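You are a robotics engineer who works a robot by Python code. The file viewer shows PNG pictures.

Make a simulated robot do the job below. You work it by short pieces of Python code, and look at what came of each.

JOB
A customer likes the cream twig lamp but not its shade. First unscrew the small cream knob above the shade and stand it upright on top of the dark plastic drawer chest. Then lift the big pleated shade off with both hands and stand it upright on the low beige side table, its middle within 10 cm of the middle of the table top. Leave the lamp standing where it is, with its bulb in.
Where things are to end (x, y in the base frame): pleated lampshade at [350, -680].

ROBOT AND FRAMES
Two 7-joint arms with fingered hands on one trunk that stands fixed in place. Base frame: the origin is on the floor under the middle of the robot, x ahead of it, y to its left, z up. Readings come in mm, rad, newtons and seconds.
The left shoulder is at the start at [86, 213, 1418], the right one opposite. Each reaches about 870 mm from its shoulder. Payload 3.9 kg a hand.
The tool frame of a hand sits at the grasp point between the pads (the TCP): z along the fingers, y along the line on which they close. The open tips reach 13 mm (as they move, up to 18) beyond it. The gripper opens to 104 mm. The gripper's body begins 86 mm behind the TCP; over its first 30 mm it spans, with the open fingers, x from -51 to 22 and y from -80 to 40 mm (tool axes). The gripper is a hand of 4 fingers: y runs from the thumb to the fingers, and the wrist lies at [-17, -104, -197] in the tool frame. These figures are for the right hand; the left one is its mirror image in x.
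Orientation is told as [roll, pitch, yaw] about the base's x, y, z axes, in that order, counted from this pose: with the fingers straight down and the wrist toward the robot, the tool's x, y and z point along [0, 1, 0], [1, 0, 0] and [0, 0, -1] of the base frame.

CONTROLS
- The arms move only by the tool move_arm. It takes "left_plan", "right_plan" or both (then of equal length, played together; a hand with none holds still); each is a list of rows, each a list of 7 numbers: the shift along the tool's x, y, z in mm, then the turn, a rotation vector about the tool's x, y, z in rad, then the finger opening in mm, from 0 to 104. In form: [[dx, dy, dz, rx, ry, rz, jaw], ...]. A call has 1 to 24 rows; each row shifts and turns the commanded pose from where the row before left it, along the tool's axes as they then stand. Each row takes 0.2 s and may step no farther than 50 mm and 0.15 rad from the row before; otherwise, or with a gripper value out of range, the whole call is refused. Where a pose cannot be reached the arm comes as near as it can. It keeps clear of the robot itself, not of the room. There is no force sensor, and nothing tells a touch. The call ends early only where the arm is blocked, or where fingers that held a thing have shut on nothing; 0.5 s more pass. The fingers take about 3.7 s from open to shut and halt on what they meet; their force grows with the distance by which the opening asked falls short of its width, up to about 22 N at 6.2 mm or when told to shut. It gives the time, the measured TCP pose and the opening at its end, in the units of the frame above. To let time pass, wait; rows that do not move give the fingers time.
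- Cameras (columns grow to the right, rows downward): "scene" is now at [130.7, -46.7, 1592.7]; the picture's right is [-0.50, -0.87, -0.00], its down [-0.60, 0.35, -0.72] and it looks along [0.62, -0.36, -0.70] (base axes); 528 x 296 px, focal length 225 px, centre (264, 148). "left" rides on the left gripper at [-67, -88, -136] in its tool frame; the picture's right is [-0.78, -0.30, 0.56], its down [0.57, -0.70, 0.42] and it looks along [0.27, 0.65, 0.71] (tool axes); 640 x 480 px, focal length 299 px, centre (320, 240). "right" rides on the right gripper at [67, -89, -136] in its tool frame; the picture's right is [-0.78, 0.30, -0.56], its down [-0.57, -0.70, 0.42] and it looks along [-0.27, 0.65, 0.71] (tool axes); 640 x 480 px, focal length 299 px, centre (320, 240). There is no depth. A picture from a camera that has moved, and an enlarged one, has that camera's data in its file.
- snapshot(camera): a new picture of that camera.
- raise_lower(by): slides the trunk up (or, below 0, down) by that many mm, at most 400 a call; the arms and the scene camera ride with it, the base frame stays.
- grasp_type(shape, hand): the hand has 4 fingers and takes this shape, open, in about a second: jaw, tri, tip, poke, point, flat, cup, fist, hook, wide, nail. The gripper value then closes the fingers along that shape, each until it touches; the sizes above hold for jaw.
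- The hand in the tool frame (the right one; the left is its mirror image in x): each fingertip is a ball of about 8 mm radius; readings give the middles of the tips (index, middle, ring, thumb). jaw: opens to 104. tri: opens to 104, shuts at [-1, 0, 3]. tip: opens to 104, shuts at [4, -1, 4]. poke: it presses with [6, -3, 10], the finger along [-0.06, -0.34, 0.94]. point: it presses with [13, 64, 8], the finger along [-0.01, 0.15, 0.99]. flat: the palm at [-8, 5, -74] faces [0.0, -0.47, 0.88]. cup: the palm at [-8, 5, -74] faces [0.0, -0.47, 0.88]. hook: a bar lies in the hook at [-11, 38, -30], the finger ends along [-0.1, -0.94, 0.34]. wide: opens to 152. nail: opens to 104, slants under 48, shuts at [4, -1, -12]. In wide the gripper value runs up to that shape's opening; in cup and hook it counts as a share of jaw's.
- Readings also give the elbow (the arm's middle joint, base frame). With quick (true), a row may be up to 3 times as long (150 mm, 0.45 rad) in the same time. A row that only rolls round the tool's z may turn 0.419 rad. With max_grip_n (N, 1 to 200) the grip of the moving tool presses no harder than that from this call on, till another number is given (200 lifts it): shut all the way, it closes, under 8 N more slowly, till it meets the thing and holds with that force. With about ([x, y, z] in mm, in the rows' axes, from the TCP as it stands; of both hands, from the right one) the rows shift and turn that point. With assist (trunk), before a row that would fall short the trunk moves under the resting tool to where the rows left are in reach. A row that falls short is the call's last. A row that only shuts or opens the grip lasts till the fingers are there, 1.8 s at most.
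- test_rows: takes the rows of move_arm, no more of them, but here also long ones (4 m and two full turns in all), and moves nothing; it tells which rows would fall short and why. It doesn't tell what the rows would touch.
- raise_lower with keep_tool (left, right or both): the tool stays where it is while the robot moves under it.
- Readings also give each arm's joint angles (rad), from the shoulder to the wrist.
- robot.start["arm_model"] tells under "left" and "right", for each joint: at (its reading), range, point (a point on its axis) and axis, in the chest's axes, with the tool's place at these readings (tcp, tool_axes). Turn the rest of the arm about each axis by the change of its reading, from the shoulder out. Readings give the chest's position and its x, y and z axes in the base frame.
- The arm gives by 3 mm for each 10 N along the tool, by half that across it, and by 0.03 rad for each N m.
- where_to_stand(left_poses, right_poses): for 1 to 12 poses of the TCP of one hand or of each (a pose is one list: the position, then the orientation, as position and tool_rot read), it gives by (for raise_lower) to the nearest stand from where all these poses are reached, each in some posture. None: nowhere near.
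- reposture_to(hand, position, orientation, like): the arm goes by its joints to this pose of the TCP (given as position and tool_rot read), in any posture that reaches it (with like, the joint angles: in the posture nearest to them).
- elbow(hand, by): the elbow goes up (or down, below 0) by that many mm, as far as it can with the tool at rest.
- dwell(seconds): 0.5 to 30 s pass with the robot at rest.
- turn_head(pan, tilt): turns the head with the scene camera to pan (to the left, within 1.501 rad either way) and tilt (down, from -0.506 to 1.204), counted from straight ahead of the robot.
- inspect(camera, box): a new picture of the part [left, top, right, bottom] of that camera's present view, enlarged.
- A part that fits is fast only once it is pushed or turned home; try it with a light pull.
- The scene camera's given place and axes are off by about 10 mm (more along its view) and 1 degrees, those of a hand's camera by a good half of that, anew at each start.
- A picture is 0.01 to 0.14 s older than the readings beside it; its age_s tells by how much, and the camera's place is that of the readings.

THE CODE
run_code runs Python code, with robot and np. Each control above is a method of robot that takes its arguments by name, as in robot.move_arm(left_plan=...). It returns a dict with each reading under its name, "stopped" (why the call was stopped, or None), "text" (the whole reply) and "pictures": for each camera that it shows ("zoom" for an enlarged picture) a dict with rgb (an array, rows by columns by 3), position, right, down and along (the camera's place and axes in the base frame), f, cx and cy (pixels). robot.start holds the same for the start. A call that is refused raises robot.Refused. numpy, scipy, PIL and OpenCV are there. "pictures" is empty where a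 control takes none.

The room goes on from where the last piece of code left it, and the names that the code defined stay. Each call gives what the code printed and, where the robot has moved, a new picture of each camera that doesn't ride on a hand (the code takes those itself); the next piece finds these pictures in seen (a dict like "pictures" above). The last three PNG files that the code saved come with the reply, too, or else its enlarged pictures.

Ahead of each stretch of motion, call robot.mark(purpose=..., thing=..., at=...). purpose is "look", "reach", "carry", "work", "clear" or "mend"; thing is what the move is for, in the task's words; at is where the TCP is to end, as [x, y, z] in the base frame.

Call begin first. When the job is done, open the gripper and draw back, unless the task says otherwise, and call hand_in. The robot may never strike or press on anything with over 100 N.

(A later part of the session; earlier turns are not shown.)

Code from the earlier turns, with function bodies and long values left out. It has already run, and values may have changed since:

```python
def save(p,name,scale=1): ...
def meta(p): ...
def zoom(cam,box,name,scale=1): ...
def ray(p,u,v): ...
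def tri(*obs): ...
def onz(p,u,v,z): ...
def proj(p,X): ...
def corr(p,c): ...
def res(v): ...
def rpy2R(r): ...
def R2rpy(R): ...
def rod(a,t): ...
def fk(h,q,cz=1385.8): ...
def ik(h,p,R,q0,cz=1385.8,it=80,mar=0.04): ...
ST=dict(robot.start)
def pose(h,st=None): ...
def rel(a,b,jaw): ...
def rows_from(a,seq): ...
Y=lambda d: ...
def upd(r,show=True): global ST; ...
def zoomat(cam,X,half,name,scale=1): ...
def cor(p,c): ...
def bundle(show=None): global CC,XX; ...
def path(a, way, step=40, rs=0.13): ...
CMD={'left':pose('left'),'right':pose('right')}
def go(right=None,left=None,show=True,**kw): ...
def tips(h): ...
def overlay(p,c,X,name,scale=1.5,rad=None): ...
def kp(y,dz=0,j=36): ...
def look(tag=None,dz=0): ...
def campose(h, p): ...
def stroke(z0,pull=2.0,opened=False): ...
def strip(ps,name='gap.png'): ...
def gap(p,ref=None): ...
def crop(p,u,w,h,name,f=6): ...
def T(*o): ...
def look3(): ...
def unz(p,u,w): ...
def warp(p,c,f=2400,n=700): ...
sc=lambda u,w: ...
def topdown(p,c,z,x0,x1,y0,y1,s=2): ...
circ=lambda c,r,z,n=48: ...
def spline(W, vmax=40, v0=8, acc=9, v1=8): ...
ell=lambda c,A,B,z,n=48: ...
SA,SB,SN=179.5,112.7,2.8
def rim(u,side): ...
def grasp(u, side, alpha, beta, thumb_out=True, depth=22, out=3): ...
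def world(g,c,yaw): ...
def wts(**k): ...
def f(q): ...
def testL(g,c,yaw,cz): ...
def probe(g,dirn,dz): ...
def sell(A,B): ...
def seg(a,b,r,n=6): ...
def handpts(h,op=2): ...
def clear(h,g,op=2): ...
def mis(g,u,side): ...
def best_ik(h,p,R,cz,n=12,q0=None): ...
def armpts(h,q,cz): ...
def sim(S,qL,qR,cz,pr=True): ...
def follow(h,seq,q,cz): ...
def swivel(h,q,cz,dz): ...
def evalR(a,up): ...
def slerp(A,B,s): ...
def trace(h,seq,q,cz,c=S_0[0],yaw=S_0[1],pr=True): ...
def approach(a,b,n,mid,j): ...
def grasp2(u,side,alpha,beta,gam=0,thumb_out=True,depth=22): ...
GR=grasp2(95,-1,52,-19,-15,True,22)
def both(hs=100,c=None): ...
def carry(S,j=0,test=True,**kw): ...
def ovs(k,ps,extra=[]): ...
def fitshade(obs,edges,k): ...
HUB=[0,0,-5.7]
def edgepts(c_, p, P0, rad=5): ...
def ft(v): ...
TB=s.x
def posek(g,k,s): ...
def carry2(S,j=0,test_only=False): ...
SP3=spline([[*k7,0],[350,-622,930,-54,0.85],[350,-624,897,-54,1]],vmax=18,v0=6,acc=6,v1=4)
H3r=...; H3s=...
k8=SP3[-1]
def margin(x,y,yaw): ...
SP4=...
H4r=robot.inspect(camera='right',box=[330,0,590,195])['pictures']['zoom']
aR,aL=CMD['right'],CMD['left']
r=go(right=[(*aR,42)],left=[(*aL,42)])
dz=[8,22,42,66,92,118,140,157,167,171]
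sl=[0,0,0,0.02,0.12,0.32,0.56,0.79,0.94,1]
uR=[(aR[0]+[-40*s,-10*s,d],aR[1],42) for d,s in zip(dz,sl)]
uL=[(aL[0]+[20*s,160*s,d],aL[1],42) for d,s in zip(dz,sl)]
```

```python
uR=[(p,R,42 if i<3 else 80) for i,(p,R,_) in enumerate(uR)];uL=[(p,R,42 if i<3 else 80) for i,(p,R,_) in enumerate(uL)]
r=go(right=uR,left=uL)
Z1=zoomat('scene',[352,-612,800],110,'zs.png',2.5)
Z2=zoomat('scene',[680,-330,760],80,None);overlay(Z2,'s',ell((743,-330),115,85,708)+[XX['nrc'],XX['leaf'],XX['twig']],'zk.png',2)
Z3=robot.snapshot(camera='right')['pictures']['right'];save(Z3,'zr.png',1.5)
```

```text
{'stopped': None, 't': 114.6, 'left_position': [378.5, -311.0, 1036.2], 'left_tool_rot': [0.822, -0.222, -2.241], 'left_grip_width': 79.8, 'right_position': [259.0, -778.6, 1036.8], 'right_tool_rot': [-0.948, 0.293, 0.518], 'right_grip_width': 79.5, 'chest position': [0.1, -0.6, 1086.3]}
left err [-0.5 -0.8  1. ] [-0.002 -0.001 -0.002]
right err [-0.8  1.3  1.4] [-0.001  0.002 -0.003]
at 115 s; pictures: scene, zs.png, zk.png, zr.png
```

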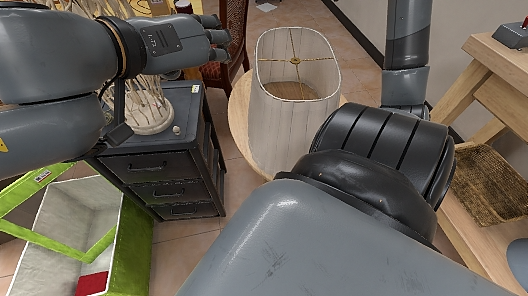

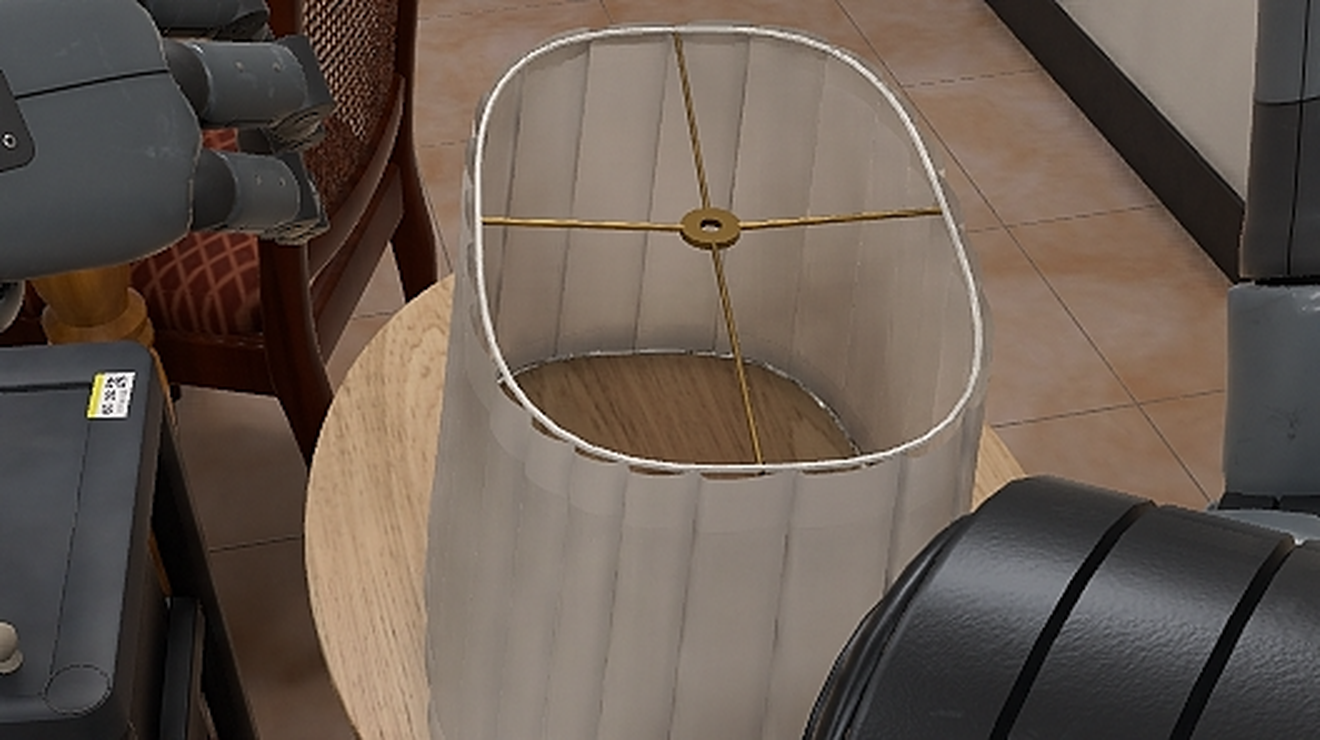

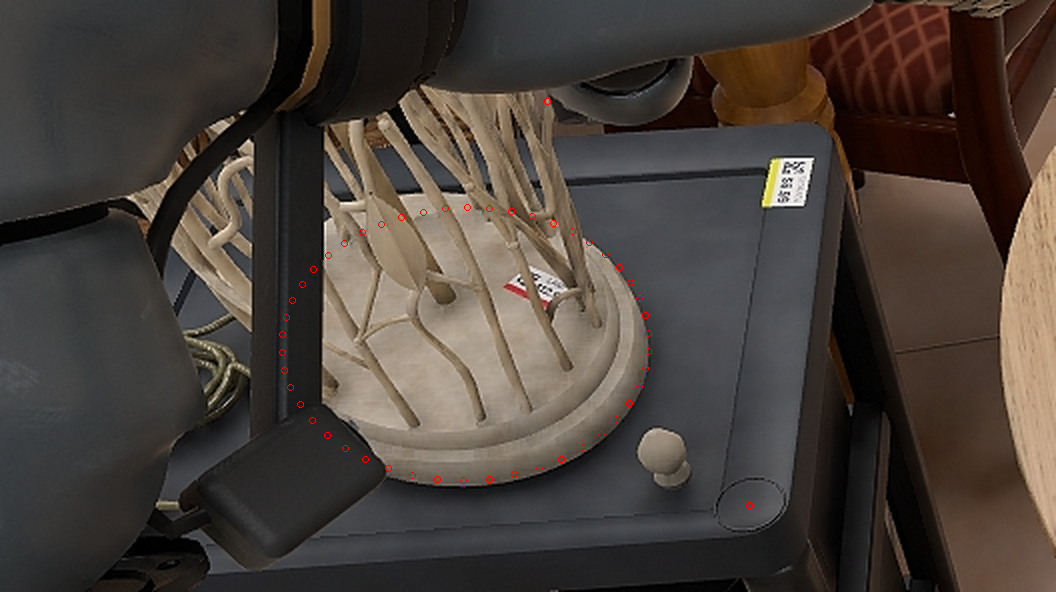

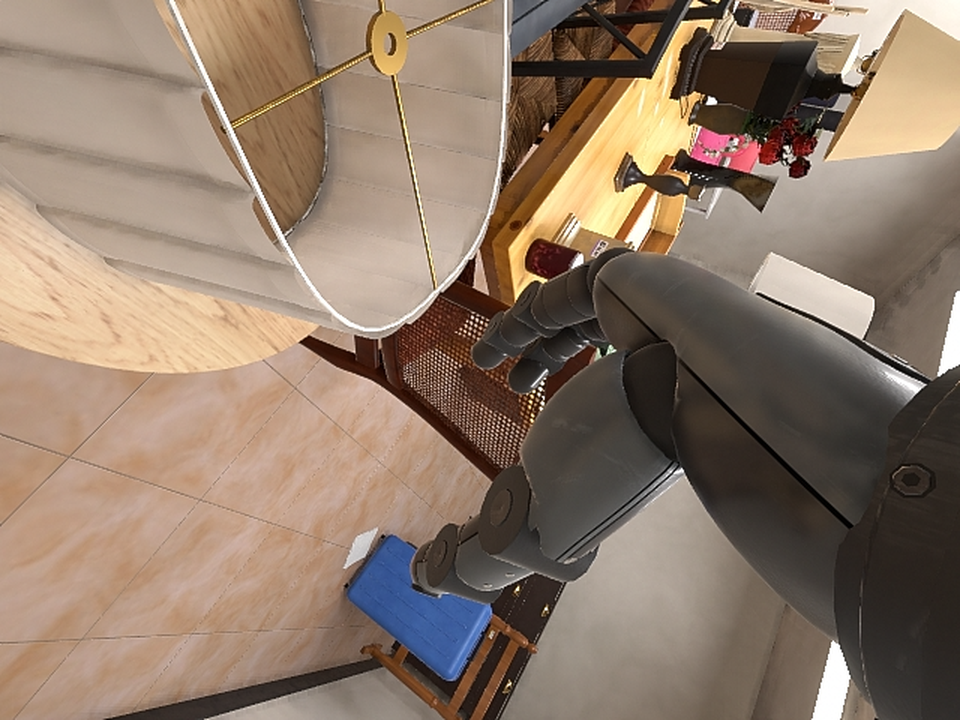

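```python
h,e=T(('s',Z1,711/2.5,225/2.5),('r',Z3,390/1.5,43/1.5));print(h,e,np.hypot(*(h[:2]-[350,-680])),np.hypot(*(h[:2]-TB[:2])))
print(T(('s',Z1,678/2.5,30/2.5),('r',Z3,436/1.5,291/1.5)),T(('s',Z1,947/2.5,211/2.5),('r',Z3,229/1.5,128/1.5)))
```

```text
[ 337.3 -628.4  882.6] [0.2, 0.2] 53.13990967248629 53.016277930094475
(array([ 439.7, -780.5,  887. ]), [0.1, 0.1]) (array([ 243.1, -692.2,  888.4]), [0.7, 0.7])
at 115 s; pictures: none, as the robot has not moved
```

Request:
hand_in()

```text
Handed in.
```

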